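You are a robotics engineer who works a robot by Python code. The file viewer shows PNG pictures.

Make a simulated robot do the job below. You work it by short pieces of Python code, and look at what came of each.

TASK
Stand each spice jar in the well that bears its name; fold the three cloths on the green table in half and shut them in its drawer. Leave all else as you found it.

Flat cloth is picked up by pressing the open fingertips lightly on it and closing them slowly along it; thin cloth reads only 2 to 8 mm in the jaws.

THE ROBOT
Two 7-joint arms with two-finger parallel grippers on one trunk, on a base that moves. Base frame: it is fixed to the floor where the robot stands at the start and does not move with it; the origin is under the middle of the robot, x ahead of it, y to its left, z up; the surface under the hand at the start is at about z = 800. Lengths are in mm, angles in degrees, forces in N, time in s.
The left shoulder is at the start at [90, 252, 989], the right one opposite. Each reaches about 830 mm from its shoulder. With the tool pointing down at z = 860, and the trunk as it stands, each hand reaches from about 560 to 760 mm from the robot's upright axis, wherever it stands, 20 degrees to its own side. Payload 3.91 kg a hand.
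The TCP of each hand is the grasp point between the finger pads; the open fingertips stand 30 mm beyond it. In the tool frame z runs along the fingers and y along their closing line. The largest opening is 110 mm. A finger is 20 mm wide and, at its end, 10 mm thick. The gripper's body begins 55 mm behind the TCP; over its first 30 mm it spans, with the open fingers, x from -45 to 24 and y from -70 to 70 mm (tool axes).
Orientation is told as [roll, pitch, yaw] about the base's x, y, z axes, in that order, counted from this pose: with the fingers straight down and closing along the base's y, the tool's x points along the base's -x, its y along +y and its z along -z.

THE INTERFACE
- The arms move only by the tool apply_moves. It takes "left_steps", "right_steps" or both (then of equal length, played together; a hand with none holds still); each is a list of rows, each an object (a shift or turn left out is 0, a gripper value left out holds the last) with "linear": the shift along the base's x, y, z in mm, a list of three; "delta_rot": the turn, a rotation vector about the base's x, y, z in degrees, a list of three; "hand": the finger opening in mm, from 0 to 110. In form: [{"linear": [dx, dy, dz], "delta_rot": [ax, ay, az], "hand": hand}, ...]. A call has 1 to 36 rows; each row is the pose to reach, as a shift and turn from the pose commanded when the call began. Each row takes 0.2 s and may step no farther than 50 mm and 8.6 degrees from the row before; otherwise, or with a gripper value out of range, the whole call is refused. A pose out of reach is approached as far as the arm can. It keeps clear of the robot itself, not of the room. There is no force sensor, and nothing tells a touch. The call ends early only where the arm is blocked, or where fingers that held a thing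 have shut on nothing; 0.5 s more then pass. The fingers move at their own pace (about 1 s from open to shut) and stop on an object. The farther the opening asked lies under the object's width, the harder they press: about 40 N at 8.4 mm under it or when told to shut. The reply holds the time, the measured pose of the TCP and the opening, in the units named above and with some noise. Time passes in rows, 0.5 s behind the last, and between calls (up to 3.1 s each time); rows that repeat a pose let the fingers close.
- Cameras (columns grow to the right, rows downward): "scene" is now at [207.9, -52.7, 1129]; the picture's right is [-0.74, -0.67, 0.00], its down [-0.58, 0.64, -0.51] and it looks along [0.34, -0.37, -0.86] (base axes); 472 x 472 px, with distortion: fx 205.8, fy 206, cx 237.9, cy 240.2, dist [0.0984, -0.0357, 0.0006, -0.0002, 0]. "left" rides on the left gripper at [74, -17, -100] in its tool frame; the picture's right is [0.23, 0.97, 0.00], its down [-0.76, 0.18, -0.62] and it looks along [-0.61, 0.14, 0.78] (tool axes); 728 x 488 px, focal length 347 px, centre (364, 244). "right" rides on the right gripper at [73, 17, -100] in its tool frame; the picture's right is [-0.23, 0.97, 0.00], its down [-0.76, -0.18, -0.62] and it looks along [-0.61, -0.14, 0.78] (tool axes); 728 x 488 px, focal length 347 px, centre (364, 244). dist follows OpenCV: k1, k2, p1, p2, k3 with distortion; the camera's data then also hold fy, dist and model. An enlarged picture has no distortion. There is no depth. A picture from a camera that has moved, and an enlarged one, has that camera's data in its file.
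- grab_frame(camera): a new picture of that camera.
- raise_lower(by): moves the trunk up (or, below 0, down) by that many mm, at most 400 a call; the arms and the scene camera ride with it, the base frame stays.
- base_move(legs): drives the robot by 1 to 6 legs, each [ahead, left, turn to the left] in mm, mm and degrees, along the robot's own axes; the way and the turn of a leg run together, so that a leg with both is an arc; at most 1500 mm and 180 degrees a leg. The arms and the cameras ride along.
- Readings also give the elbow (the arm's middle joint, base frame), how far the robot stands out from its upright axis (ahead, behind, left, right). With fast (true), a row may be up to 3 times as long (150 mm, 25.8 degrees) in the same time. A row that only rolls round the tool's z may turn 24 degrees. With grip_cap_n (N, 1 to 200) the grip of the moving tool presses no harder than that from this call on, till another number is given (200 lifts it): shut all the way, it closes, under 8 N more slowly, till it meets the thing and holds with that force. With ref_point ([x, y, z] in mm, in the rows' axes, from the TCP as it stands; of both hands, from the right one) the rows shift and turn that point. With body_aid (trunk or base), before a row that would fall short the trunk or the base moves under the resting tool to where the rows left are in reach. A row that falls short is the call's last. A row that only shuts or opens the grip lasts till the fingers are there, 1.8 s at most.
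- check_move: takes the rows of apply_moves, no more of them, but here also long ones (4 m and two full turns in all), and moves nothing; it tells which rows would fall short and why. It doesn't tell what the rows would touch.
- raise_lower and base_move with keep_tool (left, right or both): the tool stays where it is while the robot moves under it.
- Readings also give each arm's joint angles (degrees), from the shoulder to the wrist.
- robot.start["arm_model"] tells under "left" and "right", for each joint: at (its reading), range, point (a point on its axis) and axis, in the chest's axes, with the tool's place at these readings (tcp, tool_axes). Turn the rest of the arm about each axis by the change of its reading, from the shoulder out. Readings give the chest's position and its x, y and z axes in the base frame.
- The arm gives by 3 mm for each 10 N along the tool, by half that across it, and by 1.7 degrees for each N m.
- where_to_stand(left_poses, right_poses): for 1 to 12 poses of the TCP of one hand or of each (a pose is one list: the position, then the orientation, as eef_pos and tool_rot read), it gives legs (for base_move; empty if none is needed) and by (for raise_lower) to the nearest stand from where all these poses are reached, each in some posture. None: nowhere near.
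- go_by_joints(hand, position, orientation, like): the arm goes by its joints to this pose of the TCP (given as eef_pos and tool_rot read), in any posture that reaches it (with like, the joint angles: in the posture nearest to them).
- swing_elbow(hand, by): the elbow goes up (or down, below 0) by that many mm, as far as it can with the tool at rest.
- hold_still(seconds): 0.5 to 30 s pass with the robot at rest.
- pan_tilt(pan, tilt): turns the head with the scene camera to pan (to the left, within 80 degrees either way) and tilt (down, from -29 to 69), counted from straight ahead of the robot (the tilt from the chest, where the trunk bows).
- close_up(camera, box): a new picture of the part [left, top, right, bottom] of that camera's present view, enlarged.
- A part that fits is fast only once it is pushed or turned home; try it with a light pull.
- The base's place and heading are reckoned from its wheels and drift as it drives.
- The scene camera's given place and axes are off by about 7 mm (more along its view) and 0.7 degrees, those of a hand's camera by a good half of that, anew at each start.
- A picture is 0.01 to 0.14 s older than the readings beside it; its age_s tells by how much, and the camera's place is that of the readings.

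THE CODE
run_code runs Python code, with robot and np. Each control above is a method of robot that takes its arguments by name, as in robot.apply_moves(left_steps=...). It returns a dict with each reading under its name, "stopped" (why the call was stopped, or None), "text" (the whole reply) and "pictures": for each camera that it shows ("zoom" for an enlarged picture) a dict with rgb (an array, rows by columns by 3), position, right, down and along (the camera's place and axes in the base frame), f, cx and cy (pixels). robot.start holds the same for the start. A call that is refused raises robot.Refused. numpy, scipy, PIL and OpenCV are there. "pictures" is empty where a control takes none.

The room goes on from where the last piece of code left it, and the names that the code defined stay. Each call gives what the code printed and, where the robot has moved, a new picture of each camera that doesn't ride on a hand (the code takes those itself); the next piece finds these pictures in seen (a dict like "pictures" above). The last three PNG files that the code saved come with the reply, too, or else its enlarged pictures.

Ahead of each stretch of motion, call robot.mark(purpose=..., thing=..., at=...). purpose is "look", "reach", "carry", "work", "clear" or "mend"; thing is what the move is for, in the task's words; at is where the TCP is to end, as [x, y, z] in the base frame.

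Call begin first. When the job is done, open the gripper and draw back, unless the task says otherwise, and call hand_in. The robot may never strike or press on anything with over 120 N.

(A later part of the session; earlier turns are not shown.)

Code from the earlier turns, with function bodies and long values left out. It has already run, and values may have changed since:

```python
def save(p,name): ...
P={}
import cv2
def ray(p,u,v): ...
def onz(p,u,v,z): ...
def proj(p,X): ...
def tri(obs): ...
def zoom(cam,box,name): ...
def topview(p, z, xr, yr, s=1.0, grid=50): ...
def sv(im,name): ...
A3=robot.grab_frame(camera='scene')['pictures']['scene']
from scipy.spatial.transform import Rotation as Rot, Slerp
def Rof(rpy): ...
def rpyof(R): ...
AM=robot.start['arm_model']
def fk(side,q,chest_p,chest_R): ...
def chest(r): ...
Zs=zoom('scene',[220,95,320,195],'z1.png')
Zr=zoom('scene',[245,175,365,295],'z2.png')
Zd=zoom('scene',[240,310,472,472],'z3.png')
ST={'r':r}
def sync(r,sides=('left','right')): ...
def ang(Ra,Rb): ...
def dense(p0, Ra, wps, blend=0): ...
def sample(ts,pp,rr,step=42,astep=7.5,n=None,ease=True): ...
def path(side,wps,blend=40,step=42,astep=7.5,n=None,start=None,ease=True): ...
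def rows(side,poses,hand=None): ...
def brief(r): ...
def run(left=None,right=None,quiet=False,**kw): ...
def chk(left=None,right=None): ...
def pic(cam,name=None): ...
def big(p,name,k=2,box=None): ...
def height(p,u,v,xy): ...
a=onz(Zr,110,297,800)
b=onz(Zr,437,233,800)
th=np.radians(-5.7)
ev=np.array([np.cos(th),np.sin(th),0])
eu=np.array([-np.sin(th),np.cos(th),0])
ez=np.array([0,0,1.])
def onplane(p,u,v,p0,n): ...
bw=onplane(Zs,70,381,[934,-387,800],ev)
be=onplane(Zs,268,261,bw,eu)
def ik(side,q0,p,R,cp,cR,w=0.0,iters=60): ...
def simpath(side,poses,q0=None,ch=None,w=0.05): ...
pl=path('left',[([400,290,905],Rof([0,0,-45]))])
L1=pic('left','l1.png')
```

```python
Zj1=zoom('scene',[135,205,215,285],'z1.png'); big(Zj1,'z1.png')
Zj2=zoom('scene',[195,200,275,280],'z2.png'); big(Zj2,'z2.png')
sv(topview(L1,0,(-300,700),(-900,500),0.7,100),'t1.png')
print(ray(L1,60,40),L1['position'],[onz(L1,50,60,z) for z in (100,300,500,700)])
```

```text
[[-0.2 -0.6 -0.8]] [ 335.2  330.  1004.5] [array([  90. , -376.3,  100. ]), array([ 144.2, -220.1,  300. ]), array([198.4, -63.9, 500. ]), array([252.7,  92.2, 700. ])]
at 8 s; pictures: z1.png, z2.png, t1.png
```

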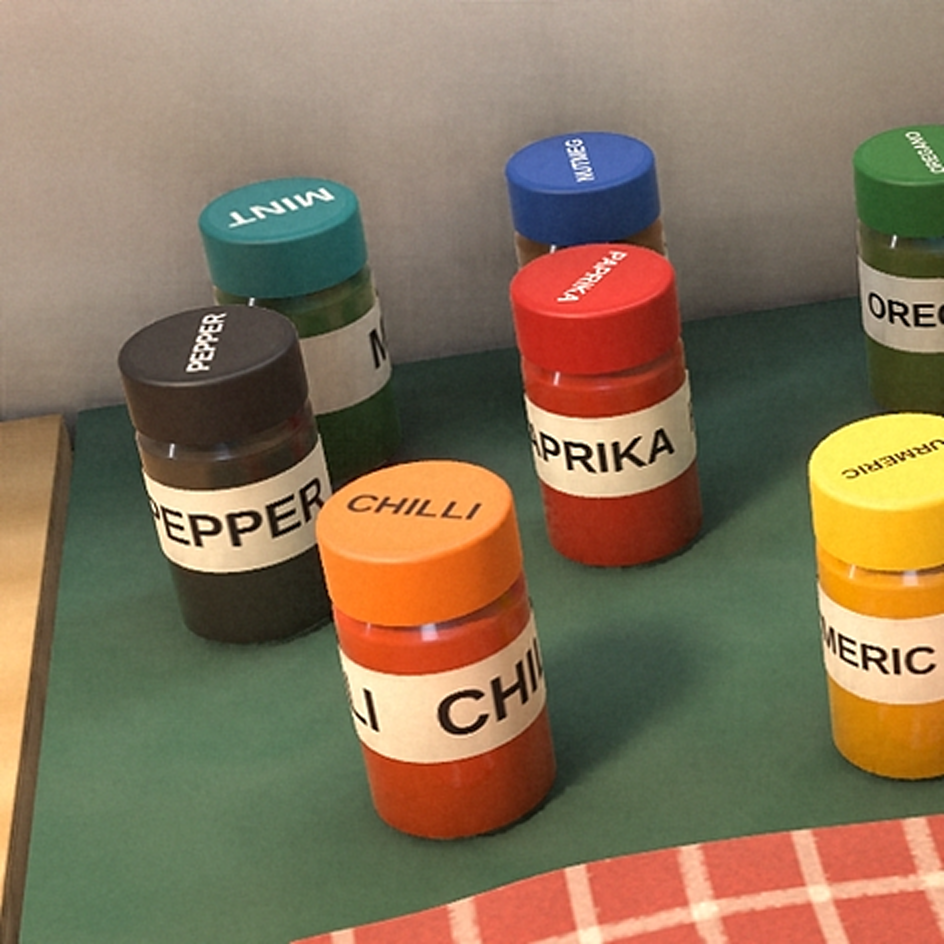

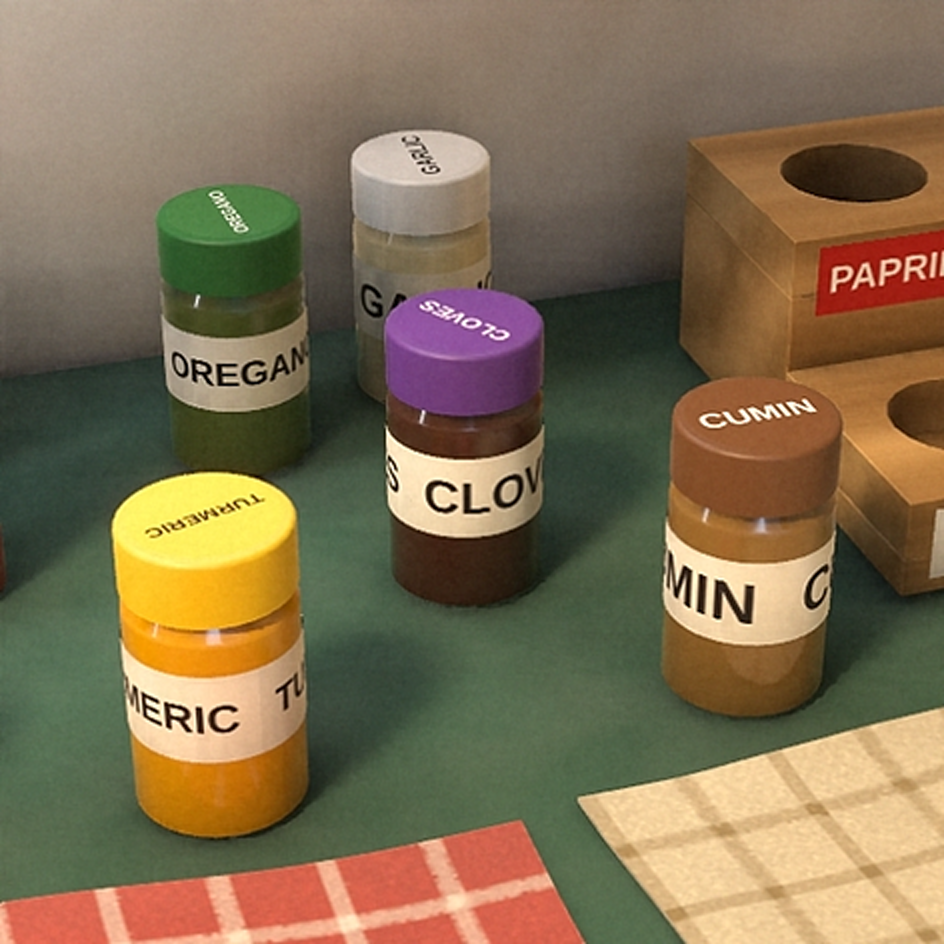

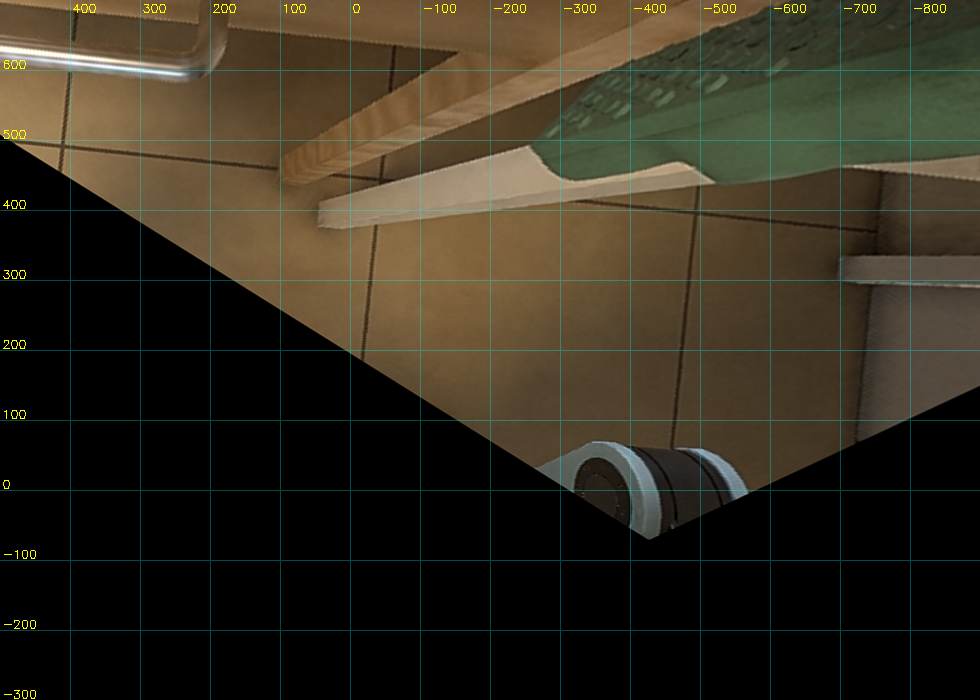

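```python
Zb=zoom('left',[0,0,240,160],'z3.png')
# jar cap-top centres in the doubled zooms
caps={'mint':(Zj1,279,209),'nutmeg':(Zj1,581,160),'paprika':(Zj1,593,279),'pepper':(Zj1,208,343),'chilli':(Zj1,415,508),
'turmeric':(Zj2,205,517),'oregano':(Zj2,228,213),'garlic':(Zj2,420,156),'cloves':(Zj2,464,322),'cumin':(Zj2,757,414)}
# front-bottom points
fb={'chilli':(Zj1,464,836),'paprika':(Zj1,628,566),'pepper':(Zj1,262,641),'turmeric':(Zj2,222,835),'cloves':(Zj2,465,605),'cumin':(Zj2,742,716)}
for k,(p,u,v) in fb.items():
    b=onz(p,u/2-.25,v/2-.25,800); d=b-p['position'];d[2]=0;d/=np.linalg.norm(d); c=b+d*20
    print(k,c,height(caps[k][0],caps[k][1]/2-.25,caps[k][2]/2-.25,c))
print('dia',np.linalg.norm(onz(Zj2,112/2,517/2,880)-onz(Zj2,297/2,517/2,880)),np.linalg.norm(onz(Zj2,672/2,414/2,880)-onz(Zj2,842/2,414/2,880)))
print('well',np.linalg.norm(onz(Zj2,780/2,172/2,870)-onz(Zj2,927/2,172/2,870)))
```

```text
chilli [747.1 -73.6 800. ] [746.9 -76.7 878.5]
paprika [ 844.2 -137.5  800. ] [ 843.9 -138.9  878.4]
pepper [849.7 -38.7 800. ] [849.7 -42.4 878.3]
turmeric [ 721.9 -182.2  800. ] [ 721.5 -183.6  878.2]
cloves [ 789.3 -279.9  800. ] [ 789.1 -280.3  878.2]
cumin [ 709.3 -326.2  800. ] [ 709.7 -325.5  878.8]
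dia 43.044822189492756 42.56953757271412
well 46.37143945523868
at 8 s; pictures: z3.png
```

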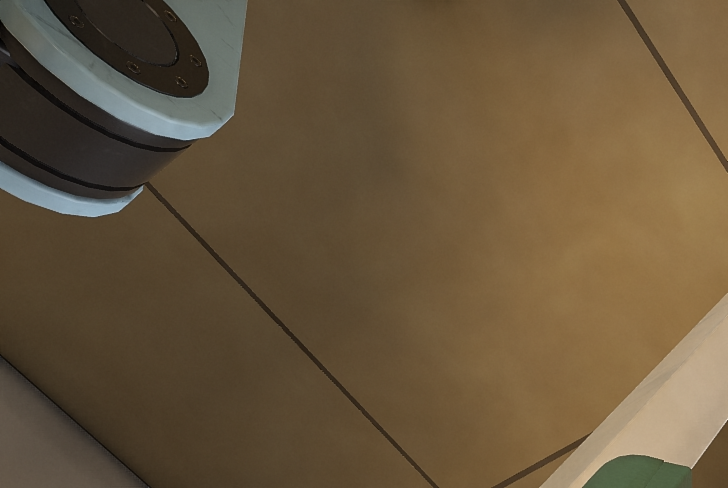

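```python
JAR={k:onz(p,u/2-.25,v/2-.25,878.4) for k,(p,u,v) in caps.items()}
for k in JAR: print(k,JAR[k])
up=['paprika','cumin','oregano','turmeric','pepper']; lo=['garlic','chilli','mint','cloves','nutmeg']
WELL={}
for k,(u,v) in zip(up,[(187,311),(316,293),(438,276),(555,260),(667,245)]): WELL[k]=onz(Zr,u/2-.25,v/2-.25,870)
for k,(u,v) in zip(lo,[(261,473),(396,450),(524,429),(646,408),(762,388)]): WELL[k]=onz(Zr,u/2-.25,v/2-.25,830)
for k in WELL: print('well',k,WELL[k])
def RT(psi,phi):
    a,b=np.radians(psi),np.radians(phi)
    z=np.array([np.sin(b)*np.cos(a),np.sin(b)*np.sin(a),-np.cos(b)]); x=np.array([np.cos(b)*np.cos(a),np.cos(b)*np.sin(a),np.sin(b)])
    return np.stack([x,np.cross(z,x),z],1)
cp,cR=chest(ST['r'])
ch=(cp+[140,0,0],cR)
q,e,a,pts=ik('right',[130,60,80,110,60,60,0],np.array([640,-326,930.]),RT(0,55),*ch,w=0.05); print(q,e,a,pts[3])
q,e,a,pts=ik('right',[-40,70,100,110,-60,60,0],np.array([640,-326,930.]),RT(0,55),*ch,w=0.05); print(q,e,a,pts[3])
qs=q
for k in JAR:
    for nm,p,psi in (('jar',np.r_[JAR[k][:2],865],10),('well',WELL[k]+[0,0,75],-10)):
        o=simpath('right',path('right',[(p,RT(psi,55))],start=(np.array([640,-326,930.]),RT(0,55))),q0=qs,ch=ch)[-1]
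        print(k,nm,o[0],round(o[1],1),o[3][3])
```

```text
mint [924.7 -68.7 878.4]
nutmeg [ 922.4 -153.2  878.4]
paprika [ 844.  -138.9  878.4]
pepper [849.4 -42.4 878.4]
chilli [747.  -76.8 878.4]
turmeric [ 721.1 -183.5  878.4]
oregano [ 884.1 -246.4  878.4]
garlic [ 900.1 -315.   878.4]
cloves [ 788.7 -280.2  878.4]
cumin [ 710.3 -325.9  878.4]
well paprika [ 849.  -441.4  870. ]
well cumin [ 841.5 -509.6  870. ]
well oregano [ 834.1 -577.2  870. ]
well turmeric [ 826.4 -644.9  870. ]
well pepper [ 818.2 -712.4  870. ]
well garlic [ 760.8 -427.6  830. ]
well chilli [ 753.2 -494.8  830. ]
well mint [ 745.1 -561.3  830. ]
well cloves [ 737.7 -628.5  830. ]
well nutmeg [ 730.3 -695.6  830. ]
[ 169.8  -17.6  132.9  139.3  133.4   84.3 -133.6] 48.067361814494895 12.900007748652394 [ 479.1 -172.9 1196.5]
[ -49.6   98.7   97.6  141.3 -129.7   70.6   66.5] 0.00394988636010282 0.0008117790345402177 [ 309.2 -576.7  998. ]
mint jar [ -59.   142.5   95.    82.  -137.6   56.8   62.1] 174.9 [ 511.1 -431.3  964.8]
mint well [ -33.5   95.    72.7   99.6 -117.    43.8   36.5] 0.0 [ 287.2 -581.3  999.9]
nutmeg jar [ -57.3  144.2   93.    78.8 -132.8   49.5   53.3] 65.9 [ 516.9 -422.7  971.7]
nutmeg well [-30.5  94.   69.4  75.6 -88.2  37.8  -1.1] 0.0 [ 281.2 -582.3  998.8]
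paprika jar [ -43.3  145.9   73.4   97.1 -137.    51.6   76.1] 0.0 [ 518.4 -415.2 1032.3]
paprika well [ -35.7  119.    76.1   89.4 -121.3   50.9   51.5] 0.0 [ 409.7 -529.4 1039. ]
pepper jar [ -59.7  145.4   95.5   94.6 -142.3   67.4   70.1] 122.9 [ 519.6 -416.5  960.4]
pepper well [-37.8 115.2  75.1  43.1 -69.6  41.3 -19. ] 0.0 [ 393.6 -541.1 1026.9]
chilli jar [ -60.3  146.5   95.   115.6 -147.2   78.1   77. ] 11.1 [ 522.3 -411.   957.1]
chilli well [ -36.7   99.3   75.5  107.1 -126.1   49.6   50.7] 0.0 [ 311.1 -576.  1005.3]
turmeric jar [ -41.9  128.7   73.6  126.9 -144.2   63.3   83.5] 0.0 [ 457.6 -493.8 1027. ]
turmeric well [-34.7 111.4  73.6  62.6 -88.6  39.4   4.9] 0.0 [ 372.8 -551.7 1028.4]
oregano jar [ -42.3  137.1   70.5   88.2 -127.6   38.2   59.9] 0.0 [ 490.  -458.  1030.1]
oregano well [ -33.9  111.6   73.5   75.  -103.2   41.5   24.1] 0.0 [ 373.2 -551.2 1030.7]
garlic jar [ -41.8  133.    68.6   81.3 -116.3   31.    45.2] 0.0 [ 474.4 -476.5 1028.5]
garlic well [ -38.8  105.7   77.3  112.4 -132.4   56.5   62.5] 0.0 [ 346.2 -564.6 1012.3]
cloves jar [ -41.8  120.5   72.7  111.7 -135.7   45.7   65. ] 0.0 [ 421.1 -524.6 1019.2]
cloves well [ -32.1   93.1   71.6   89.2 -104.5   39.8   19.2] 0.0 [ 276.9 -583.   996.7]
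cumin jar [ -43.4  103.9   75.8  126.5 -136.1   47.7   60.2] 0.0 [ 337.6 -568.4 1000.4]
cumin well [ -34.5  114.2   74.6   83.7 -113.9   45.7   39.4] 0.0 [ 386.5 -543.9 1034.3]
at 8 s; pictures: none, as the robot has not moved
```

```python
p0=np.array([640,-326,930.])
for g in ([130,60,-80,110,-120,60,60],[110,60,-60,110,-120,60,60],[130,60,-80,110,60,-60,-100]):
    q,e,a,pts=ik('right',g,p0,RT(0,55),*ch,w=0.05); print(q,e,a,pts[3])
qs=ik('right',[130,60,-80,110,-120,60,60],p0,RT(0,55),*ch,w=0.05)[0]
for k in JAR:
    for nm,p,psi in (('jar',np.r_[JAR[k][:2],865],10),('well',WELL[k]+[0,0,75],-10)):
        o=simpath('right',path('right',[(p,RT(psi,55))],start=(p0,RT(0,55))),q0=qs,ch=ch)[-1]
        print(k,nm,o[0],round(o[1],1),o[3][3])
poses=[[*JAR[k][:2],865,*rpyof(RT(15,55))] for k in ['mint','pepper','cumin','garlic']]+[[*(WELL[k]+[0,0,75]),*rpyof(RT(-10,55))] for k in ['pepper','nutmeg','garlic']]
print(robot.where_to_stand(right_poses=[[float(x) for x in p] for p in poses])['text'])
```

```text
[ 129.1   81.3  -81.   141.3 -129.7   70.8   66.4] 6.646920137764598e-05 1.0136306426496305e-05 [ 309.4 -576.7  996.9]
[ 110.    80.2  -60.7  141.3 -129.9   73.4   64.1] 3.137355341776043e-10 5.39880669633494e-11 [ 313.2 -575.8  979.3]
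[ 131.2   81.3  -83.3  141.3   50.3  -70.5 -113.4] 8.672254949984519e-05 1.2994334040257795e-05 [ 309.  -576.8  998.6]
mint jar [ 124.9   16.5  -90.2   68.2 -135.1   51.5   58.1] 0.0 [ 557.5 -318.   980.2]
mint well [ 120.8   85.1  -79.6   99.6 -117.8   46.    35. ] 0.0 [ 287.9 -581.4  988.1]
nutmeg jar [ 123.2   28.3  -87.2   75.1 -133.3   49.4   52. ] 0.0 [ 536.9 -383.4  972.9]
nutmeg well [119.4  86.2 -77.8  75.6 -90.9  40.   -1.1] 0.0 [ 281.9 -582.4  988.4]
paprika jar [ 122.4   35.5  -87.    97.1 -140.8   60.    64.5] 0.0 [ 517.6 -421.4  969.9]
paprika well [ 126.9   61.3  -79.5   89.4 -126.3   58.4   45.3] 0.0 [ 415.6 -530.   995.5]
pepper jar [ 125.3   20.7  -91.    88.4 -141.8   63.1   71.3] 0.0 [ 551.8 -342.1  982. ]
pepper well [125.9  64.6 -71.5  43.1 -89.4  48.7 -17. ] 0.0 [ 398.5 -540.7  996.6]
chilli jar [ 124.    32.4  -89.9  115.4 -146.2   76.1   80.2] 0.0 [ 526.9 -405.   976.2]
chilli well [ 122.    80.8  -80.7  107.1 -126.8   52.5   47.9] 0.0 [ 312.3 -576.1  987. ]
turmeric jar [ 119.9   52.4  -85.4  126.9 -145.    70.3   72.9] 0.0 [ 455.4 -497.8  965.4]
turmeric well [ 125.2   68.7  -75.    62.6 -100.3   47.2    4. ] 0.0 [ 377.9 -551.9  993.1]
oregano jar [ 121.2   44.4  -84.7   88.2 -131.3   48.2   48. ] 0.0 [ 487.9 -463.7  967.8]
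oregano well [ 125.4   68.7  -76.8   75.  -110.9   49.2   20.8] 0.0 [ 378.4 -551.6  992.8]
garlic jar [ 121.1   48.6  -84.2   81.3 -121.8   42.    35. ] 0.0 [ 471.8 -482.   969.1]
garlic well [ 122.9   74.4  -81.4  112.4 -133.3   60.3   58.3] 0.0 [ 347.9 -564.9  985.7]
cloves jar [ 119.3   60.5  -83.8  111.7 -135.6   52.8   55.4] 0.0 [ 419.  -527.1  968.3]
cloves well [ 120.1   87.   -79.1   89.2 -105.6   41.3   18.5] 0.0 [ 277.4 -583.   989. ]
cumin jar [ 118.8   76.4  -84.4  126.5 -135.2   50.8   55.9] 0.0 [ 336.5 -568.8  977.3]
cumin well [ 126.    66.   -78.1   83.7 -119.6   53.3   34.3] 0.0 [ 392.  -544.4  993.6]
legs: [[75.0, -150.0, 0.0], [0.0, 0.0, 30.0]]
by: 0.0
at 8 s; pictures: scene
```

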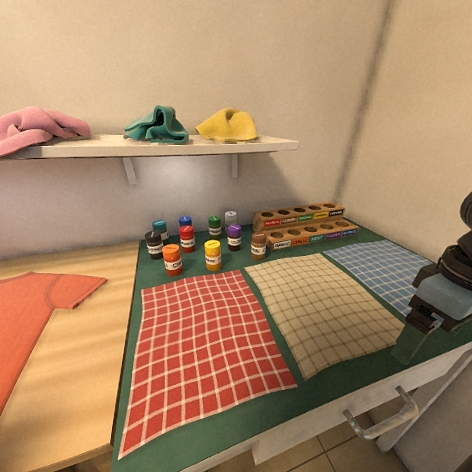

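```python
robot.mark(purpose="reach",thing="stand within reach of the spice jars and rack",at=[457,-405,885])
r=robot.base_move(legs=[[130,0,0]]); ST['r']=r; print(brief(r)); sync(r)
B2=pic('scene')
Zs2=zoom('scene',[240,95,380,235],'z1.png')
Zj3=zoom('scene',[100,195,300,395],'z2.png')
Zr2=zoom('scene',[265,200,415,350],'z3.png')
```

```text
t=13.0 stop=stopped in leg 1: the robot was blocked (the scanner: something stands in the base's way); the commanded pose is now the measured one
 left [489.5, 288.9, 904.7] [0.1, 0.0, -45.1] w=110.0 q=[133.7, 66.6, -76.7, 129.3, -74.8, 103.5, -160.3] el=[336.9, 545.1, 1016.2]
 right [416.0, -406.0, 885.1] [0.4, 0.1, -0.1] w=110.0 q=[-51.9, 85.0, 107.5, 135.9, 104.3, -103.1, 42.6] el=[176.9, -585.9, 996.9]
 base [90.3, 2.6, -0.3] out [460.0, 320.0, 620.0, 660.0] chest [163.0, -0.3, 1000.3] [0.8053, -0.0017, -0.5929]
at 13 s; pictures: scene, z1.png, z2.png, z3.png
```

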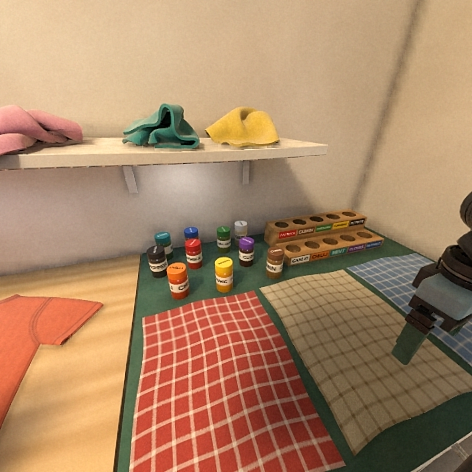

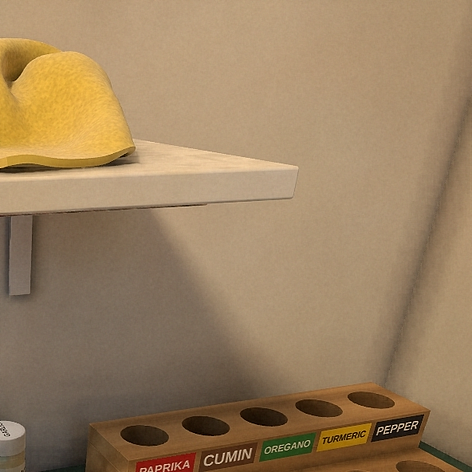

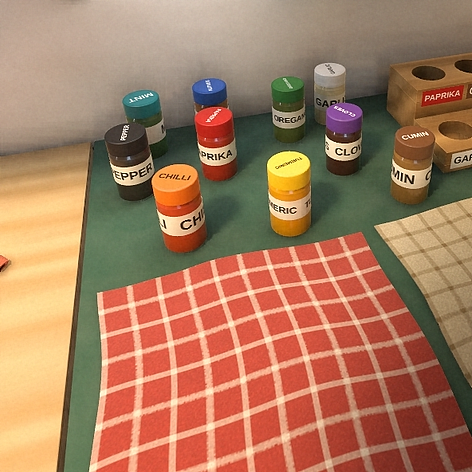

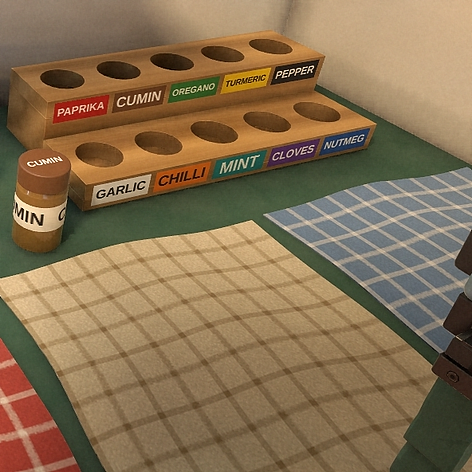

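```python
print(tri([(Zs,366,254),(Zs2,294,198)]),tri([(Zs,370,216),(Zs2,298,166)]),tri([(Zs,70,381),(Zs2,20,295)]))
print('cumin',onz(Zr2,44,160,878.4),'wells',onz(Zr2,62,78,870),onz(Zr2,270,46,870),onz(Zr2,99,155,830),onz(Zr2,316,111,830))
print('wall',onz(Zj3,95,142,800),onz(Zj3,250,115,800),onz(Zj3,380,94,800))
ch=chest(ST['r'])
p0=np.array([620,-326,930.])
qs=ik('right',[120,60,-80,110,-120,60,60],p0,RT(0,60),*ch,w=0.05)[0];print(qs)
for k in JAR:
    for nm,p,psi in (('jar',np.r_[JAR[k][:2],865],0),('well',WELL[k]+[0,0,85],-6 if WELL[k][1]>-600 else -18)):
        o=simpath('right',path('right',[(p,RT(psi,60))],start=(p0,RT(0,60))),q0=qs,ch=ch)[-1]
        print(k,nm,o[0],round(o[1],1),o[3][3])
# joint-linear path of the posture change
q0=np.array(ST['r']['right_joint angles'])
for t in np.linspace(0,1,11):
    a=fk('right',q0+(qs-q0)*t,*ch); print(a[0],a[1][:,2],a[0]+a[1]@[73,17,-100],a[2][3])
```

```text
(array([ 666.7, -388.8, 1110.1]), array([0.1, 0.1])) (array([ 671.8, -392.4, 1126.5]), array([0.2, 0.2])) (array([ 908.2, -336. , 1001.5]), array([0.2, 0.2]))
cumin [ 708.7 -325.6  878.4] wells [ 844.5 -441.1  870. ] [ 812.7 -710.6  870. ] [ 754.7 -425.4  830. ] [ 726.8 -694.6  830. ]
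wall [973.5  -2.5 800. ] [ 953.5 -212.7  800. ] [ 929.  -418.4  800. ]
[ 122.6   78.4  -77.8  137.5 -138.    67.3   67.7]
mint jar [ 125.4    4.9  -94.6   47.2 -139.5   47.4   65.2] 0.0 [ 512.6 -251.7  980.6]
mint well [ 118.6   78.1  -77.    89.3 -115.2   38.9   27.3] 0.0 [ 275.4 -572.   982. ]
nutmeg jar [ 123.7   18.1  -90.4   58.2 -141.2   47.    61.6] 0.0 [ 503.7 -327.7  973.3]
nutmeg well [ 118.1   78.   -75.3   70.5 -108.2   36.9   16.6] 0.0 [ 275.3 -572.1  981.9]
paprika jar [ 122.9   27.5  -89.7   84.5 -149.1   60.9   73.5] 0.0 [ 486.8 -379.9  970.2]
paprika well [ 125.3   54.7  -77.3   76.9 -125.4   49.2   36.9] 0.0 [ 394.1 -507.6  991.1]
pepper jar [ 126.5   12.4  -95.4   73.5 -147.    62.4   79.3] 0.0 [ 509.9 -295.2  986.4]
pepper well [127.7  52.3 -69.4  27.1 -97.3  41.3 -13.4] 0.0 [ 403.6 -498.8 1004.3]
chilli jar [ 124.8   25.8  -92.9  104.1 -152.3   78.3   86.9] 0.0 [ 490.8 -370.8  978.2]
chilli well [ 119.    74.4  -77.3   97.  -126.8   44.8   41.8] 0.0 [ 295.3 -565.3  979.9]
turmeric jar [ 118.7   44.9  -86.   117.2 -153.9   75.1   79.7] 0.0 [ 433.1 -466.3  956.4]
turmeric well [ 125.5   58.8  -74.2   51.9 -112.5   42.6   14.5] 0.0 [ 375.  -522.5  993.7]
oregano jar [ 120.4   35.4  -85.    75.9 -143.    48.7   59. ] 0.0 [ 465.4 -421.4  961.2]
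oregano well [ 124.7   60.   -74.3   60.3 -104.7   42.2    7.7] 0.0 [ 369.5 -526.5  990.9]
garlic jar [ 119.9   39.2  -83.6   69.1 -135.7   41.4   48.1] 0.0 [ 453.5 -440.2  960.7]
garlic well [ 119.6   68.8  -77.9  102.5 -135.    52.2   52.7] 0.0 [ 325.1 -552.4  977.4]
cloves jar [ 116.8   51.9  -82.1  102.6 -147.9   57.2   65.8] 0.0 [ 404.1 -496.5  954.5]
cloves well [ 118.3   78.3  -76.4   83.4 -122.4   41.6   35.3] 0.0 [ 273.9 -572.5  982. ]
cumin jar [ 114.3   67.2  -81.   119.4 -148.5   57.7   68. ] 0.0 [ 331.5 -548.1  960.4]
cumin well [ 124.9   58.6  -76.2   70.5 -116.3   44.8   24.2] 0.0 [ 376.5 -521.5  990.7]
[ 416.1 -406.1  885.5] [-0.  0. -1.] [ 343.2 -389.7  985.6] [ 177.1 -586.3  997.5]
[ 504.  -427.   898.5] [ 0.5 -0.1 -0.9] [ 395.3 -396.4  951.9] [ 175.2 -586.4  987. ]
[ 572.6 -438.1  949.5] [ 0.8 -0.1 -0.6] [ 451.3 -408.6  944.2] [ 177.  -586.2  975.3]
[ 608.7 -422.4 1018.3] [ 1.  -0.1 -0.2] [ 498.9 -414.1  959.2] [ 182.9 -585.5  963.9]
[ 610.8 -375.3 1076.7] [1.  0.1 0.2] [ 530.9 -404.9  985.3] [ 192.8 -584.4  954.1]
[ 589.1 -307.5 1100.3] [0.8 0.4 0.4] [ 547.2 -381.3 1008.5] [ 206.1 -582.8  947.6]
[ 561.5 -241.6 1078.4] [0.6 0.7 0.3] [ 553.2 -351.4 1019.3] [ 221.8 -580.8  945.4]
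[ 547.  -202.6 1020.9] [ 0.5  0.8 -0. ] [ 556.7 -327.2 1017.5] [ 238.1 -578.7  948.5]
[ 557.2 -206.8  955.6] [ 0.6  0.7 -0.4] [ 562.9 -317.9 1012.6] [ 253.4 -576.4  957.1]
[ 588.1 -253.8  917.4] [ 0.7  0.4 -0.6] [ 570.3 -325.4 1018.2] [ 265.8 -574.4  970.7]
[ 620. -326.  930.] [ 0.9  0.  -0.5] [ 569.9 -343.  1043.2] [ 273.6 -572.6  988.4]
at 13 s; pictures: none, as the robot has not moved
```

```python
def boxpts(x,y,z,st=12):
    g=[np.linspace(a,b,max(2,int(np.ceil((b-a)/st))+1)) for a,b in (x,y,z)]
    G=np.stack(np.meshgrid(*g,indexing='ij'),-1).reshape(-1,3)
    m=np.zeros(len(G),bool)
    for i,(a,b) in enumerate((x,y,z)): m|=(G[:,i]==a)|(G[:,i]==b)
    return G[m]
def handpts(side,w):
    sy=17 if side=='right' else -17
    parts={'finger':np.concatenate([boxpts((-10,10),(w/2,w/2+11),(0,30),7),boxpts((-10,10),(-w/2-11,-w/2),(0,30),7),boxpts((-10,10),(w/2,w/2+18),(-55,0),7),boxpts((-10,10),(-w/2-18,-w/2),(-55,0),7)]),
      'body':np.concatenate([boxpts((-45,24),(-70,70),(-85,-55)),boxpts((-45,40),(-62,62),(-125,-85))]),
      'cam':np.concatenate([boxpts((55,105),(sy-26,sy+30),(-135,-82)),boxpts((30,90),(sy-15,sy+15),(-170,-120))])}
    return parts
def sdbox(Pn,c,half,yaw=th):
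    c_,s_=np.cos(yaw),np.sin(yaw); d=Pn-np.array(c)
    l=np.stack([d[:,0]*c_+d[:,1]*s_,-d[:,0]*s_+d[:,1]*c_,d[:,2]],1)
    q=np.abs(l)-half
    return np.linalg.norm(np.maximum(q,0),axis=1)+np.minimum(q.max(1),0)
def sdcyl(Pn,xy,z0,z1,r):
    a=np.linalg.norm(Pn[:,:2]-np.array(xy[:2]),axis=1)-r; b=np.abs(Pn[:,2]-(z0+z1)/2)-(z1-z0)/2
    return np.hypot(np.maximum(a,0),np.maximum(b,0))+np.minimum(np.maximum(a,b),0)
ENV={}
sc=np.array([667,-389,1118.])
ENV['shelf']=lambda Pn: sdbox(Pn,sc+ev*140+eu*900+ez*35,[140,900,45])
ENV['table']=lambda Pn: sdbox(Pn,np.array([370,58,790.])+ev*300-eu*420,[300,420,13])
ENV['wtable']=lambda Pn: sdbox(Pn,np.array([420,60,790.])+ev*300+eu*420,[300,420,15])
ENV['backwall']=lambda Pn: -(Pn-np.array([931,-387,0]))@ev
ENV['rwall']=lambda Pn: (Pn-np.array([287,-765,0]))@eu
def setrack():
    u=WELL['garlic']-WELL['nutmeg']; yaw=np.arctan2(-u[0],u[1])
    c1=WELL['mint'].copy();c2=WELL['oregano'].copy()
    ENV['racklo']=lambda Pn: sdbox(Pn,c1-[0,0,15],[45,178,15],yaw)
    ENV['rackup']=lambda Pn: sdbox(Pn,c2-[0,0,35],[45,178,35],yaw)
setrack()
JP={k:np.r_[v[:2],800.] for k,v in JAR.items()}  # jar bottoms
def clear(side,poses,w=60,skip=(),held=None,arm=True,q0=None,ch=None,show=40,qs=None):
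    res={}
    sim=simpath(side,poses,q0=q0,ch=ch) if (arm and qs is None) else qs
    env=dict(ENV)
    for k,v in JP.items(): env['jar_'+k]=(lambda Pn,v=v: sdcyl(Pn,v,v[2],v[2]+79,21.5))
    for i,ps in enumerate(poses):
        ww=ps[2] if len(ps)>2 and ps[2] is not None else w
        parts={k:(v@ps[1].T+ps[0],0) for k,v in handpts(side,ww).items()}
        parts['wrist']=(np.array([[0,0,-140],[0,0,-190.]])@ps[1].T+ps[0],np.array([48,68]))
        if arm:
            pts=sim[i][3]; s=np.linspace(0,1,8)[:,None]
            parts['arm']=(np.concatenate([pts[5]+(pts[3]-pts[5])*s,pts[3]+(pts[1]-pts[3])*s]),np.r_[50,55,65,68,68,68,70,75,np.full(8,70)])
        if held is not None:
            a=np.linspace(0,2*np.pi,16,endpoint=False)
            parts['held']=(np.concatenate([np.stack([21*np.cos(a),21*np.sin(a),np.full(16,z)],1) for z in np.linspace(0,79,5)])+ps[0]+held,0)
        for pn,(Pn,rad) in parts.items():
            for en,f in env.items():
                if en in skip or (pn,en) in skip: continue
                d=(f(Pn)-rad).min()
                if (pn,en) not in res or d<res[(pn,en)][0]: res[(pn,en)]=(d,i)
    out=sorted([(round(float(v[0]),1),k[0],k[1],v[1]) for k,v in res.items() if v[0]<show])
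    if arm and qs is None: print('  ik err',round(max(s[1] for s in sim),1),'q end',sim[-1][0])
    print('  clear',out[:10]); return out
q0=np.array(ST['r']['right_joint angles'])
for p0,psi,phi in [([560,-450,915],5,50),([580,-420,915],10,55),([600,-380,910],10,55),([560,-400,915],15,45)]:
    qs=ik('right',[125,80,-78,130,-130,60,60],np.array(p0,float),RT(psi,phi),*ch,w=0.05)[0]
    F=[fk('right',q0+(qs-q0)*t,*ch) for t in np.linspace(0,1,31)]
    a=F[0][0];d=np.array(p0)-a;d/=np.linalg.norm(d)
    dev=max(np.linalg.norm((f[0]-a)-d*np.clip((f[0]-a)@d,0,np.linalg.norm(np.array(p0)-a))) for f in F)
    print(p0,qs,'dev',dev,'minz',min(f[0][2] for f in F))
    clear('right',[(f[0],f[1]) for f in F],w=110,qs=[(0,0,0,f[2]) for f in F],show=120)
```

```text
[560, -450, 915] [ 123.8  102.7  -77.9  131.1 -106.4   51.8   30.7] dev 248.14416496584545 minz 885.0928984758518
  clear [(8.2, 'finger', 'shelf', 13), (50.3, 'finger', 'table', 1), (86.4, 'cam', 'shelf', 20), (86.7, 'body', 'shelf', 10), (90.5, 'arm', 'rwall', 30), (92.5, 'finger', 'jar_cumin', 8), (106.9, 'cam', 'table', 6), (112.8, 'body', 'table', 29)]
[580, -420, 915] [ 122.4   99.5  -79.1  131.7 -111.    45.    32.4] dev 220.6721108745816 minz 884.5862188042153
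  clear [(11.5, 'finger', 'shelf', 14), (49.5, 'finger', 'table', 1), (86.2, 'cam', 'shelf', 21), (88.0, 'finger', 'jar_cumin', 26), (88.8, 'body', 'shelf', 11), (90.4, 'arm', 'rwall', 30), (103.1, 'cam', 'table', 6), (105.8, 'body', 'table', 29), (114.7, 'finger', 'racklo', 30)]
[600, -380, 910] [ 122.2   91.9  -79.6  133.  -119.7   49.2   43. ] dev 204.20875464345434 minz 884.4972181246121
  clear [(16.6, 'finger', 'shelf', 14), (49.3, 'finger', 'table', 1), (62.8, 'finger', 'jar_cumin', 27), (81.3, 'cam', 'shelf', 21), (91.9, 'arm', 'rwall', 0), (94.0, 'body', 'table', 28), (94.6, 'body', 'shelf', 15), (99.2, 'finger', 'racklo', 30), (100.9, 'cam', 'table', 6)]
[560, -400, 915] [125.8  96.9 -76.8 131.8 -98.6  57.4  24.2] dev 227.1613578418921 minz 885.440975097699
  clear [(10.6, 'finger', 'shelf', 13), (50.9, 'finger', 'table', 1), (80.9, 'cam', 'shelf', 20), (90.9, 'body', 'shelf', 10), (91.0, 'arm', 'rwall', 30), (96.8, 'finger', 'jar_cumin', 8), (108.1, 'cam', 'table', 6), (117.0, 'body', 'table', 29)]
at 13 s; pictures: none, as the robot has not moved
```

```python
best=[]
for p0 in ([560,-340,930],[580,-340,920],[560,-300,930],[540,-340,930],[580,-380,915]):
  for psi,phi in ((20,55),(30,55),(40,55),(45,45),(30,45),(50,60)):
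    qs,e,a_,_=ik('right',[125,85,-78,130,-80,50,30],np.array(p0,float),RT(psi,phi),*ch,w=0.05)
    if e>1: continue
    F=[fk('right',q0+(qs-q0)*t,*ch) for t in np.linspace(0,1,21)]
    a=F[0][0];d=np.array(p0)-a;d/=np.linalg.norm(d)
    dev=max(np.linalg.norm((f[0]-a)-d*np.clip((f[0]-a)@d,0,np.linalg.norm(np.array(p0)-a))) for f in F)
    hp=np.concatenate(list(handpts('right',110).values()))
    cl=min(ENV['shelf'](hp@f[1].T+f[0]).min() for f in F)
    print(p0,psi,phi,qs,'dev %.0f shelf %.0f'%(dev,cl))
```

```text
[560, -340, 930] 20 55 [ 125.2   95.2  -77.3  139.5 -108.5   48.4   33.8] dev 193 shelf 21
[560, -340, 930] 30 55 [124.6  96.3 -77.5 135.  -93.1  43.3  13.1] dev 186 shelf 14
[560, -340, 930] 40 55 [124.3  96.  -77.9 129.8 -76.4  43.   -8.4] dev 179 shelf 5
[560, -340, 930] 45 45 [126.4  90.4 -75.3 125.3 -73.5  57.6 -10.9] dev 193 shelf 8
[560, -340, 930] 30 45 [127.4  91.  -75.2 131.9 -89.3  57.7  13.9] dev 198 shelf 15
[560, -340, 930] 50 60 [123.7  96.2 -80.5 124.7 -57.1  40.9 -33.6] dev 165 shelf -5
[580, -340, 920] 20 55 [ 123.9   92.1  -78.7  136.4 -111.2   47.1   34.3] dev 191 shelf 19
[580, -340, 920] 30 55 [123.3  93.2 -78.7 131.9 -95.3  41.9  13.3] dev 183 shelf 14
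[580, -340, 920] 40 55 [122.9  92.8 -78.7 126.7 -77.8  41.6  -8.9] dev 176 shelf 3
[580, -340, 920] 45 45 [125.2  87.6 -76.3 122.1 -74.9  56.3 -11.8] dev 190 shelf 5
[580, -340, 920] 30 45 [126.1  88.1 -76.5 128.9 -91.3  56.2  13.5] dev 195 shelf 14
[580, -340, 920] 50 60 [121.8  92.9 -80.6 121.5 -57.6  39.7 -34.8] dev 161 shelf -7
[560, -300, 930] 20 55 [ 125.8   88.8  -77.2  143.1 -115.7   53.6   44.7] dev 184 shelf 28
[560, -300, 930] 30 55 [ 125.    91.   -77.2  139.  -102.5   45.9   25.9] dev 181 shelf 22
[560, -300, 930] 40 55 [124.3  91.5 -77.2 134.2 -86.1  42.7   4.5] dev 177 shelf 14
[560, -300, 930] 45 45 [126.8  86.1 -75.1 129.3 -79.4  56.8  -1. ] dev 189 shelf 14
[560, -300, 930] 30 45 [128.   85.6 -75.2 135.5 -95.2  59.5  24.1] dev 191 shelf 22
[560, -300, 930] 50 60 [122.6  92.6 -79.  129.5 -66.7  37.6 -21.5] dev 165 shelf 2
[540, -340, 930] 20 55 [ 125.5   98.7  -77.   142.8 -107.5   48.2   33.7] dev 198 shelf 21
[540, -340, 930] 30 55 [125.   99.9 -77.4 138.2 -92.   43.1  12.8] dev 191 shelf 16
[540, -340, 930] 40 55 [124.8  99.5 -78.  133.1 -75.4  42.8  -8.8] dev 185 shelf 6
[540, -340, 930] 45 45 [126.7  93.8 -75.1 128.7 -72.6  57.5 -10.7] dev 199 shelf 6
[540, -340, 930] 30 45 [127.7  94.3 -74.8 135.3 -88.3  57.7  14.1] dev 204 shelf 15
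[540, -340, 930] 50 60 [124.8  99.7 -81.4 128.  -56.4  41.  -33.9] dev 171 shelf -3
[580, -380, 915] 20 55 [ 123.    96.9  -79.5  132.2 -103.7   42.6   23.1] dev 200 shelf 12
[580, -380, 915] 30 55 [122.7  97.1 -79.6 127.3 -85.9  40.1   0.4] dev 189 shelf 4
[580, -380, 915] 40 55 [122.9  96.  -80.1 121.8 -69.   42.4 -21.2] dev 181 shelf -3
[580, -380, 915] 45 45 [124.5  90.9 -77.1 117.5 -69.7  57.2 -21.3] dev 197 shelf 1
[580, -380, 915] 30 45 [125.1  92.4 -77.  124.7 -85.7  54.6   3.4] dev 204 shelf 7
[580, -380, 915] 50 60 [122.6  95.3 -82.6 116.1 -50.   43.4 -45.4] dev 165 shelf -10
at 13 s; pictures: none, as the robot has not moved
```

```python
hp=np.concatenate(list(handpts('right',110).values()))
def jl(qa,qb,n=21,side='right'): return [fk(side,qa+(qb-qa)*t,*ch) for t in np.linspace(0,1,n)]
def devi(F):
    a=F[0][0];b=F[-1][0];L=np.linalg.norm(b-a);d=(b-a)/L
    return max(np.linalg.norm((f[0]-a)-d*np.clip((f[0]-a)@d,0,L)) for f in F)
for qv in ([120,85,-92,140,-30,20,45],[120,85,-92,140,-10,20,45],[120,85,-92,140,-60,30,45],[120,85,-85,140,-60,35,45],[120,80,-85,140,-70,45,50],[120,75,-85,142,-60,40,50],[120,75,-88,142,-90,45,55]):
    qv=np.array(qv,float);F=jl(q0,qv)
    print(qv,F[-1][0],F[-1][1][:,2],'dev %.0f shelf %.0f table %.0f'%(devi(F),min(ENV['shelf'](hp@f[1].T+f[0]).min() for f in F),min(ENV['table'](hp@f[1].T+f[0]).min() for f in F)),'elbow z',min(f[2][3][2] for f in F))
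```

```text
[120.  85. -92. 140. -30.  20.  45.] [ 486.6 -169.1  910.1] [ 0.3  0.9 -0.2] dev 174 shelf 92 table 38 elbow z 961.7499909891266
[120.  85. -92. 140. -10.  20.  45.] [ 483.5 -164.6  932. ] [ 0.3  1.  -0.1] dev 159 shelf 113 table 31 elbow z 961.7499909891266
[120.  85. -92. 140. -60.  30.  45.] [ 478.5 -185.7  861. ] [ 0.2  0.9 -0.5] dev 206 shelf 65 table -12 elbow z 961.7499909891266
[120.  85. -85. 140. -60.  35.  45.] [ 480.7 -188.1  887.2] [ 0.2  0.8 -0.5] dev 210 shelf 40 table 11 elbow z 963.7499448337978
[120.  80. -85. 140. -70.  45.  50.] [ 469.8 -183.4  855.9] [ 0.1  0.7 -0.7] dev 227 shelf 39 table -13 elbow z 947.3252357785773
[120.  75. -85. 142. -60.  40.  50.] [ 439.5 -135.6  878.3] [-0.   0.8 -0.5] dev 223 shelf 51 table 3 elbow z 930.7530731172791
[120.  75. -88. 142. -90.  45.  55.] [ 482.7 -170.8  830.8] [ 0.2  0.7 -0.7] dev 229 shelf 44 table -13 elbow z 929.8217243111048
at 13 s; pictures: none, as the robot has not moved
```

```python
hp=np.concatenate(list(handpts('right',110).values()))[::3]
pre=np.array([625,-328,925.]); qpre=ik('right',[120,70,-80,130,-130,60,60],pre,RT(0,58),*ch,w=0.05)[0]
def score(qv):
    F=jl(q0,qv,15);G=jl(qv,qpre,11)
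    c1=min(min(ENV['shelf'](hp@f[1].T+f[0]).min(),ENV['table'](hp@f[1].T+f[0]).min()+20) for f in F[2:]+G[:7])
    return min(c1,190-devi(F)+40),c1,devi(F),F[-1]
rng=np.random.default_rng(0);b=(-1e9,None)
cur=np.array([122,92,-86,132,-15,22,30.])
for it in range(400):
    qv=cur+rng.normal(size=7)*[0,3,3,3,6,3,6]*(it>0); qv[3]=min(qv[3],138); qv[5]=max(qv[5],22); qv[1]=min(qv[1],100)
    s=score(qv); v=min(s[0],85)-0.05*np.abs(qv-qpre)[4:].sum()
    if v>b[0]: b=(v,qv,s);cur=qv
qv=b[1];print(qv,b[2][:3],b[2][3][0],rpyof(b[2][3][1]),b[2][3][1][:,2]);print(qpre)
F=jl(q0,qv,15)+jl(qv,qpre,11)
for f in F: print(f[0],f[1][:,2],f[1][:,0],f[2][3])
clear('right',[(f[0],f[1]) for f in F],w=110,qs=[(0,0,0,f[2]) for f in F],show=120);
```

```text
[122.   79.3 -80.6 138.   -9.5  24.8  24.4] (np.float64(46.555334766864114), np.float64(46.555334766864114), np.float64(175.4028275745892)) [ 478.  -139.9 1004.5] [-88.4 -11.1 172.4] [ 0.1  1.  -0. ]
[ 122.1   77.6  -77.3  135.8 -135.8   67.5   66.1]
[ 416.1 -406.1  885.5] [-0.  0. -1.] [-1.  0.  0.] [ 177.1 -586.3  997.5]
[ 453.3 -404.   881.6] [ 0.2  0.  -1. ] [-1.   0.  -0.2] [ 175.8 -586.4  990.1]
[ 490.1 -401.3  884.7] [ 0.4  0.  -0.9] [-0.9 -0.  -0.4] [ 176.3 -586.4  982.2]
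[ 524.5 -396.2  894.5] [ 0.6  0.1 -0.8] [-0.8 -0.  -0.6] [ 178.5 -586.1  974. ]
[ 555.1 -387.4  910.4] [ 0.7  0.1 -0.7] [-0.7 -0.1 -0.7] [ 182.8 -585.7  966.2]
[ 580.2 -373.9  931.1] [ 0.8  0.2 -0.6] [-0.5 -0.1 -0.8] [ 188.9 -585.   959.1]
[ 598.5 -355.1  955. ] [ 0.9  0.2 -0.4] [-0.4 -0.2 -0.9] [ 196.8 -584.1  953.4]
[ 608.8 -330.9  980.3] [ 0.9  0.3 -0.2] [-0.2 -0.3 -0.9] [ 206.2 -583.   949.3]
[ 610.5 -301.9 1004.3] [ 0.9  0.4 -0.1] [ 0.1 -0.3 -0.9] [ 216.5 -581.7  947.4]
[ 603.3 -269.6 1024.8] [0.8 0.5 0. ] [ 0.3 -0.4 -0.9] [ 227.4 -580.4  947.9]
[ 587.8 -235.9 1039. ] [0.7 0.7 0.1] [ 0.5 -0.4 -0.8] [ 238.1 -579.   950.9]
[ 565.3 -203.3 1044.9] [0.6 0.8 0.2] [ 0.7 -0.4 -0.7] [ 248.3 -577.5  956.5]
[ 537.8 -174.5 1041.2] [0.5 0.9 0.2] [ 0.8 -0.3 -0.5] [ 257.1 -576.2  964.5]
[ 507.7 -152.5 1027.4] [0.3 1.  0.1] [ 0.9 -0.2 -0.3] [ 264.1 -575.   974.6]
[ 478.  -139.9 1004.5] [ 0.1  1.  -0. ] [ 1.  -0.1 -0.2] [ 268.7 -574.   986.5]
[ 478.  -139.9 1004.5] [ 0.1  1.  -0. ] [ 1.  -0.1 -0.2] [ 268.7 -574.   986.5]
[ 472. -141.  984.] [ 0.1  1.  -0.1] [ 1.  -0.1 -0.1] [ 269.7 -573.8  986.6]
[ 471.7 -146.2  960.8] [ 0.1  1.  -0.3] [ 1.  -0.1  0.1] [ 270.6 -573.5  986.7]
[ 477.7 -156.   936.9] [ 0.1  0.9 -0.4] [ 1.  -0.   0.2] [ 271.5 -573.3  986.8]
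[ 490.  -170.6  914.8] [ 0.2  0.8 -0.5] [ 1.  -0.   0.3] [ 272.4 -573.   986.9]
[ 508.  -189.8  896.9] [ 0.3  0.7 -0.6] [ 0.9 -0.   0.4] [ 273.4 -572.7  987. ]
[ 530.5 -213.2  885.3] [ 0.4  0.6 -0.7] [ 0.9 -0.   0.5] [ 274.3 -572.4  987.1]
[ 555.5 -240.   881.6] [ 0.5  0.5 -0.7] [ 0.8 -0.   0.6] [ 275.2 -572.2  987.2]
[ 581.2 -268.9  886.8] [ 0.6  0.3 -0.7] [ 0.8 -0.   0.7] [ 276.1 -571.9  987.3]
[ 605.1 -298.7  901.5] [ 0.7  0.2 -0.6] [ 0.7 -0.   0.8] [ 277.  -571.6  987.5]
[ 625. -328.  925.] [ 0.8  0.  -0.5] [0.5 0.  0.8] [ 277.9 -571.3  987.6]
  clear [(20.9, 'finger', 'table', 21), (46.5, 'finger', 'shelf', 10), (52.2, 'finger', 'jar_cumin', 24), (62.6, 'body', 'table', 21), (76.2, 'cam', 'shelf', 25), (84.0, 'cam', 'table', 6), (85.2, 'finger', 'jar_turmeric', 24), (87.8, 'arm', 'table', 10), (88.4, 'body', 'shelf', 8), (91.6, 'arm', 'rwall', 1)]
at 13 s; pictures: none, as the robot has not moved
```

```python
qv=np.array([122,88,-87,137,-14,23,30.])
F=jl(q0,qv,21); print(F[-1][0],devi(F))
out=clear('right',[(f[0],f[1]) for f in F],w=110,qs=[(0,0,0,f[2]) for f in F],show=120)
pl=path('right',[(pre,RT(0,58))],start=(F[-1][0],F[-1][1]))
sim=simpath('right',pl,q0=qv)
for s in sim: print(s[0])
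clear('right',pl,w=90,q0=qv,show=100);
```

```text
[ 504.3 -193.2  962.8] 158.18009953312915
  clear [(43.1, 'finger', 'table', 2), (61.0, 'finger', 'shelf', 14), (76.5, 'cam', 'table', 9), (88.8, 'finger', 'jar_cumin', 9), (89.6, 'body', 'shelf', 12), (91.7, 'body', 'table', 20), (91.9, 'arm', 'rwall', 0), (110.9, 'wrist', 'table', 20), (113.0, 'arm', 'table', 20)]
[122.9  88.1 -86.2 136.4 -22.4  24.   36.5]
[124.7  88.1 -84.9 135.3 -36.4  26.5  46.5]
[125.9  87.9 -83.5 134.5 -47.6  29.5  53.5]
[126.7  87.5 -82.1 134.  -57.3  32.7  58.7]
[127.4  86.9 -80.7 133.6 -65.9  36.2  62.5]
[127.8  86.1 -79.5 133.4 -74.3  40.   65.4]
[128.   85.2 -78.5 133.4 -81.7  43.5  67.2]
[128.1  84.3 -77.6 133.6 -88.8  47.   68.4]
[127.9  83.3 -77.1 133.9 -96.2  50.7  69.1]
[ 127.5   82.3  -76.7  134.3 -103.2   54.    69.3]
[ 126.9   81.3  -76.7  134.8 -110.2   57.3   69.2]
[ 126.1   80.2  -76.9  135.2 -117.3   60.4   68.7]
[ 125.1   79.1  -77.4  135.6 -125.1   63.5   67.9]
[ 123.9   78.1  -78.2  135.8 -132.5   66.2   66.8]
[ 123.    77.7  -78.3  135.8 -135.8   67.3   66.2]
  ik err 0.0 q end [ 123.    77.7  -78.3  135.8 -135.8   67.3   66.2]
  clear [(60.1, 'finger', 'jar_cumin', 14), (76.2, 'cam', 'shelf', 14), (79.2, 'finger', 'table', 7), (93.6, 'body', 'table', 0), (96.4, 'finger', 'jar_turmeric', 14), (98.2, 'cam', 'table', 0), (98.3, 'arm', 'rwall', 1)]
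at 13 s; pictures: none, as the robot has not moved
```

```python
fl=lambda a:[float(x) for x in a]
robot.mark(purpose="reach",thing="cumin jar",at=fl(pre))
r=robot.go_by_joints(hand='right',position=fl(F[-1][0]),orientation=fl(rpyof(F[-1][1])),like=fl(qv)); ST['r']=r; sync(r,('right',)); print(brief(r))
pl=path('right',[(pre,RT(0,58))]); pl=[(p,R,110+(66-110)*min(1,(i+1)/6)) for i,(p,R) in enumerate(pl)]
chk(right=pl)
R1=pic('right','r1.png')
```

```text
t=20.6 stop=None
 left [489.5, 288.8, 904.7] [0.1, 0.0, -45.1] w=110.0 q=[135.2, 66.7, -77.7, 129.2, -74.3, 103.4, -160.3] el=[336.9, 545.1, 1016.2]
 right [503.6, -191.8, 962.6] [-84.3, -18.4, 159.6] w=110.0 q=[24.3, 104.9, 4.1, 137.4, -152.3, -24.7, 170.4] el=[225.8, -574.0, 1065.1]
 base [90.3, 2.6, -0.3] out [460.0, 320.0, 620.0, 650.0] chest [164.0, -0.5, 997.7] [0.8037, -0.0016, -0.595]
every row is in reach
at 21 s; pictures: scene, r1.png
```

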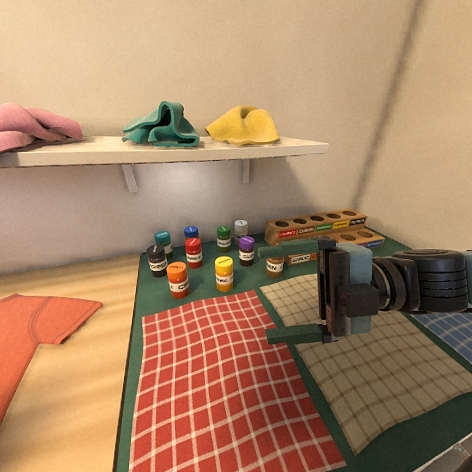

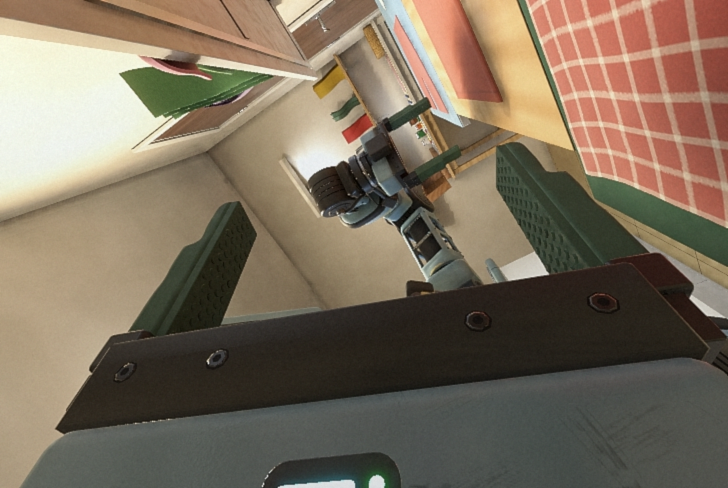

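```python
ch=chest(ST['r'])
A=(pre,RT(0,58))
for nm,seq in {'cumin':[A,(np.array([710,-326,865.]),RT(0,58))],
 'mint':[A,(np.array([700,-100,900.]),RT(5,58)),(np.array([915,-69,865.]),RT(0,58))],
 'pepperwell':[A,(np.array([720,-600,960.]),RT(-10,58)),(np.array([812,-711,940.]),RT(-20,60))],
 'cuminwell':[A,(np.array([720,-400,960.]),RT(-6,58)),(np.array([841,-510,940.]),RT(-6,58))]}.items():
    print(nm,end=': ');chk(right=seq)
q0=np.array(ST['r']['right_joint angles'])
qpre=ik('right',[118,70,-78,130,-130,60,60],pre,RT(0,58),*ch,w=0.05)[0]
F=jl(q0,qpre,11); print(qpre,devi(F))
for f in F: print(f[0],f[1][:,2],f[1][:,0],f[2][3])
clear('right',[(f[0],f[1]) for f in F],w=110,qs=[(0,0,0,f[2]) for f in F],show=120);
```

```text
cumin: every row is in reach
mint: right hand would fall short: row 3 (row 3: joint 2 at its end (1 is at the shoulder); short by 213.0 mm and 6.0 degrees; another posture of the arm reaches the last pose; with body_aid the robot looks for a place from which the rows are in reach)
pepperwell: every row is in reach
cuminwell: every row is in reach
[ 120.7   77.6  -75.   135.9 -135.3   68.1   65.5] 19.27484420949714
[ 503.8 -191.8  962.4] [ 0.3  0.9 -0.1] [ 0.9 -0.3 -0.3] [ 226.6 -573.7 1065. ]
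[ 532.5 -217.2  963.4] [ 0.5  0.9 -0.1] [ 0.9 -0.5 -0.1] [ 211.8 -578.3 1052.5]
[ 556.5 -242.6  962.8] [ 0.6  0.8 -0.1] [ 0.8 -0.6  0. ] [ 202.  -581.9 1037.5]
[ 576.1 -265.9  960.2] [ 0.7  0.7 -0.1] [ 0.7 -0.7  0.2] [ 197.6 -584.3 1021.4]
[ 591.9 -285.4  955.4] [ 0.8  0.6 -0.2] [ 0.6 -0.7  0.3] [ 198.6 -585.5 1005.7]
[ 604.4 -300.2  948.8] [ 0.9  0.5 -0.2] [ 0.5 -0.7  0.5] [ 204.6 -585.7  991.8]
[ 613.9 -310.3  941.5] [ 0.9  0.4 -0.3] [ 0.5 -0.7  0.6] [ 215.  -584.7  980.8]
[ 620.8 -316.5  934.3] [ 0.9  0.3 -0.3] [ 0.4 -0.5  0.7] [ 228.9 -582.8  973.8]
[ 625.  -320.3  928.5] [ 0.9  0.2 -0.4] [ 0.4 -0.4  0.8] [ 245.1 -579.9  971.7]
[ 626.4 -323.5  925.1] [ 0.9  0.1 -0.5] [ 0.5 -0.2  0.8] [ 262.2 -576.1  974.8]
[ 625. -328.  925.] [ 0.8  0.  -0.5] [0.5 0.  0.8] [ 279.1 -571.5  983.3]
  clear [(46.7, 'finger', 'jar_cumin', 6), (73.5, 'finger', 'table', 7), (74.0, 'body', 'table', 6), (76.2, 'cam', 'shelf', 10), (88.6, 'finger', 'jar_turmeric', 9), (89.2, 'finger', 'racklo', 8), (89.4, 'cam', 'table', 0), (94.8, 'arm', 'rwall', 4), (102.4, 'arm', 'table', 9), (109.3, 'wrist', 'table', 0)]
at 21 s; pictures: scene
```

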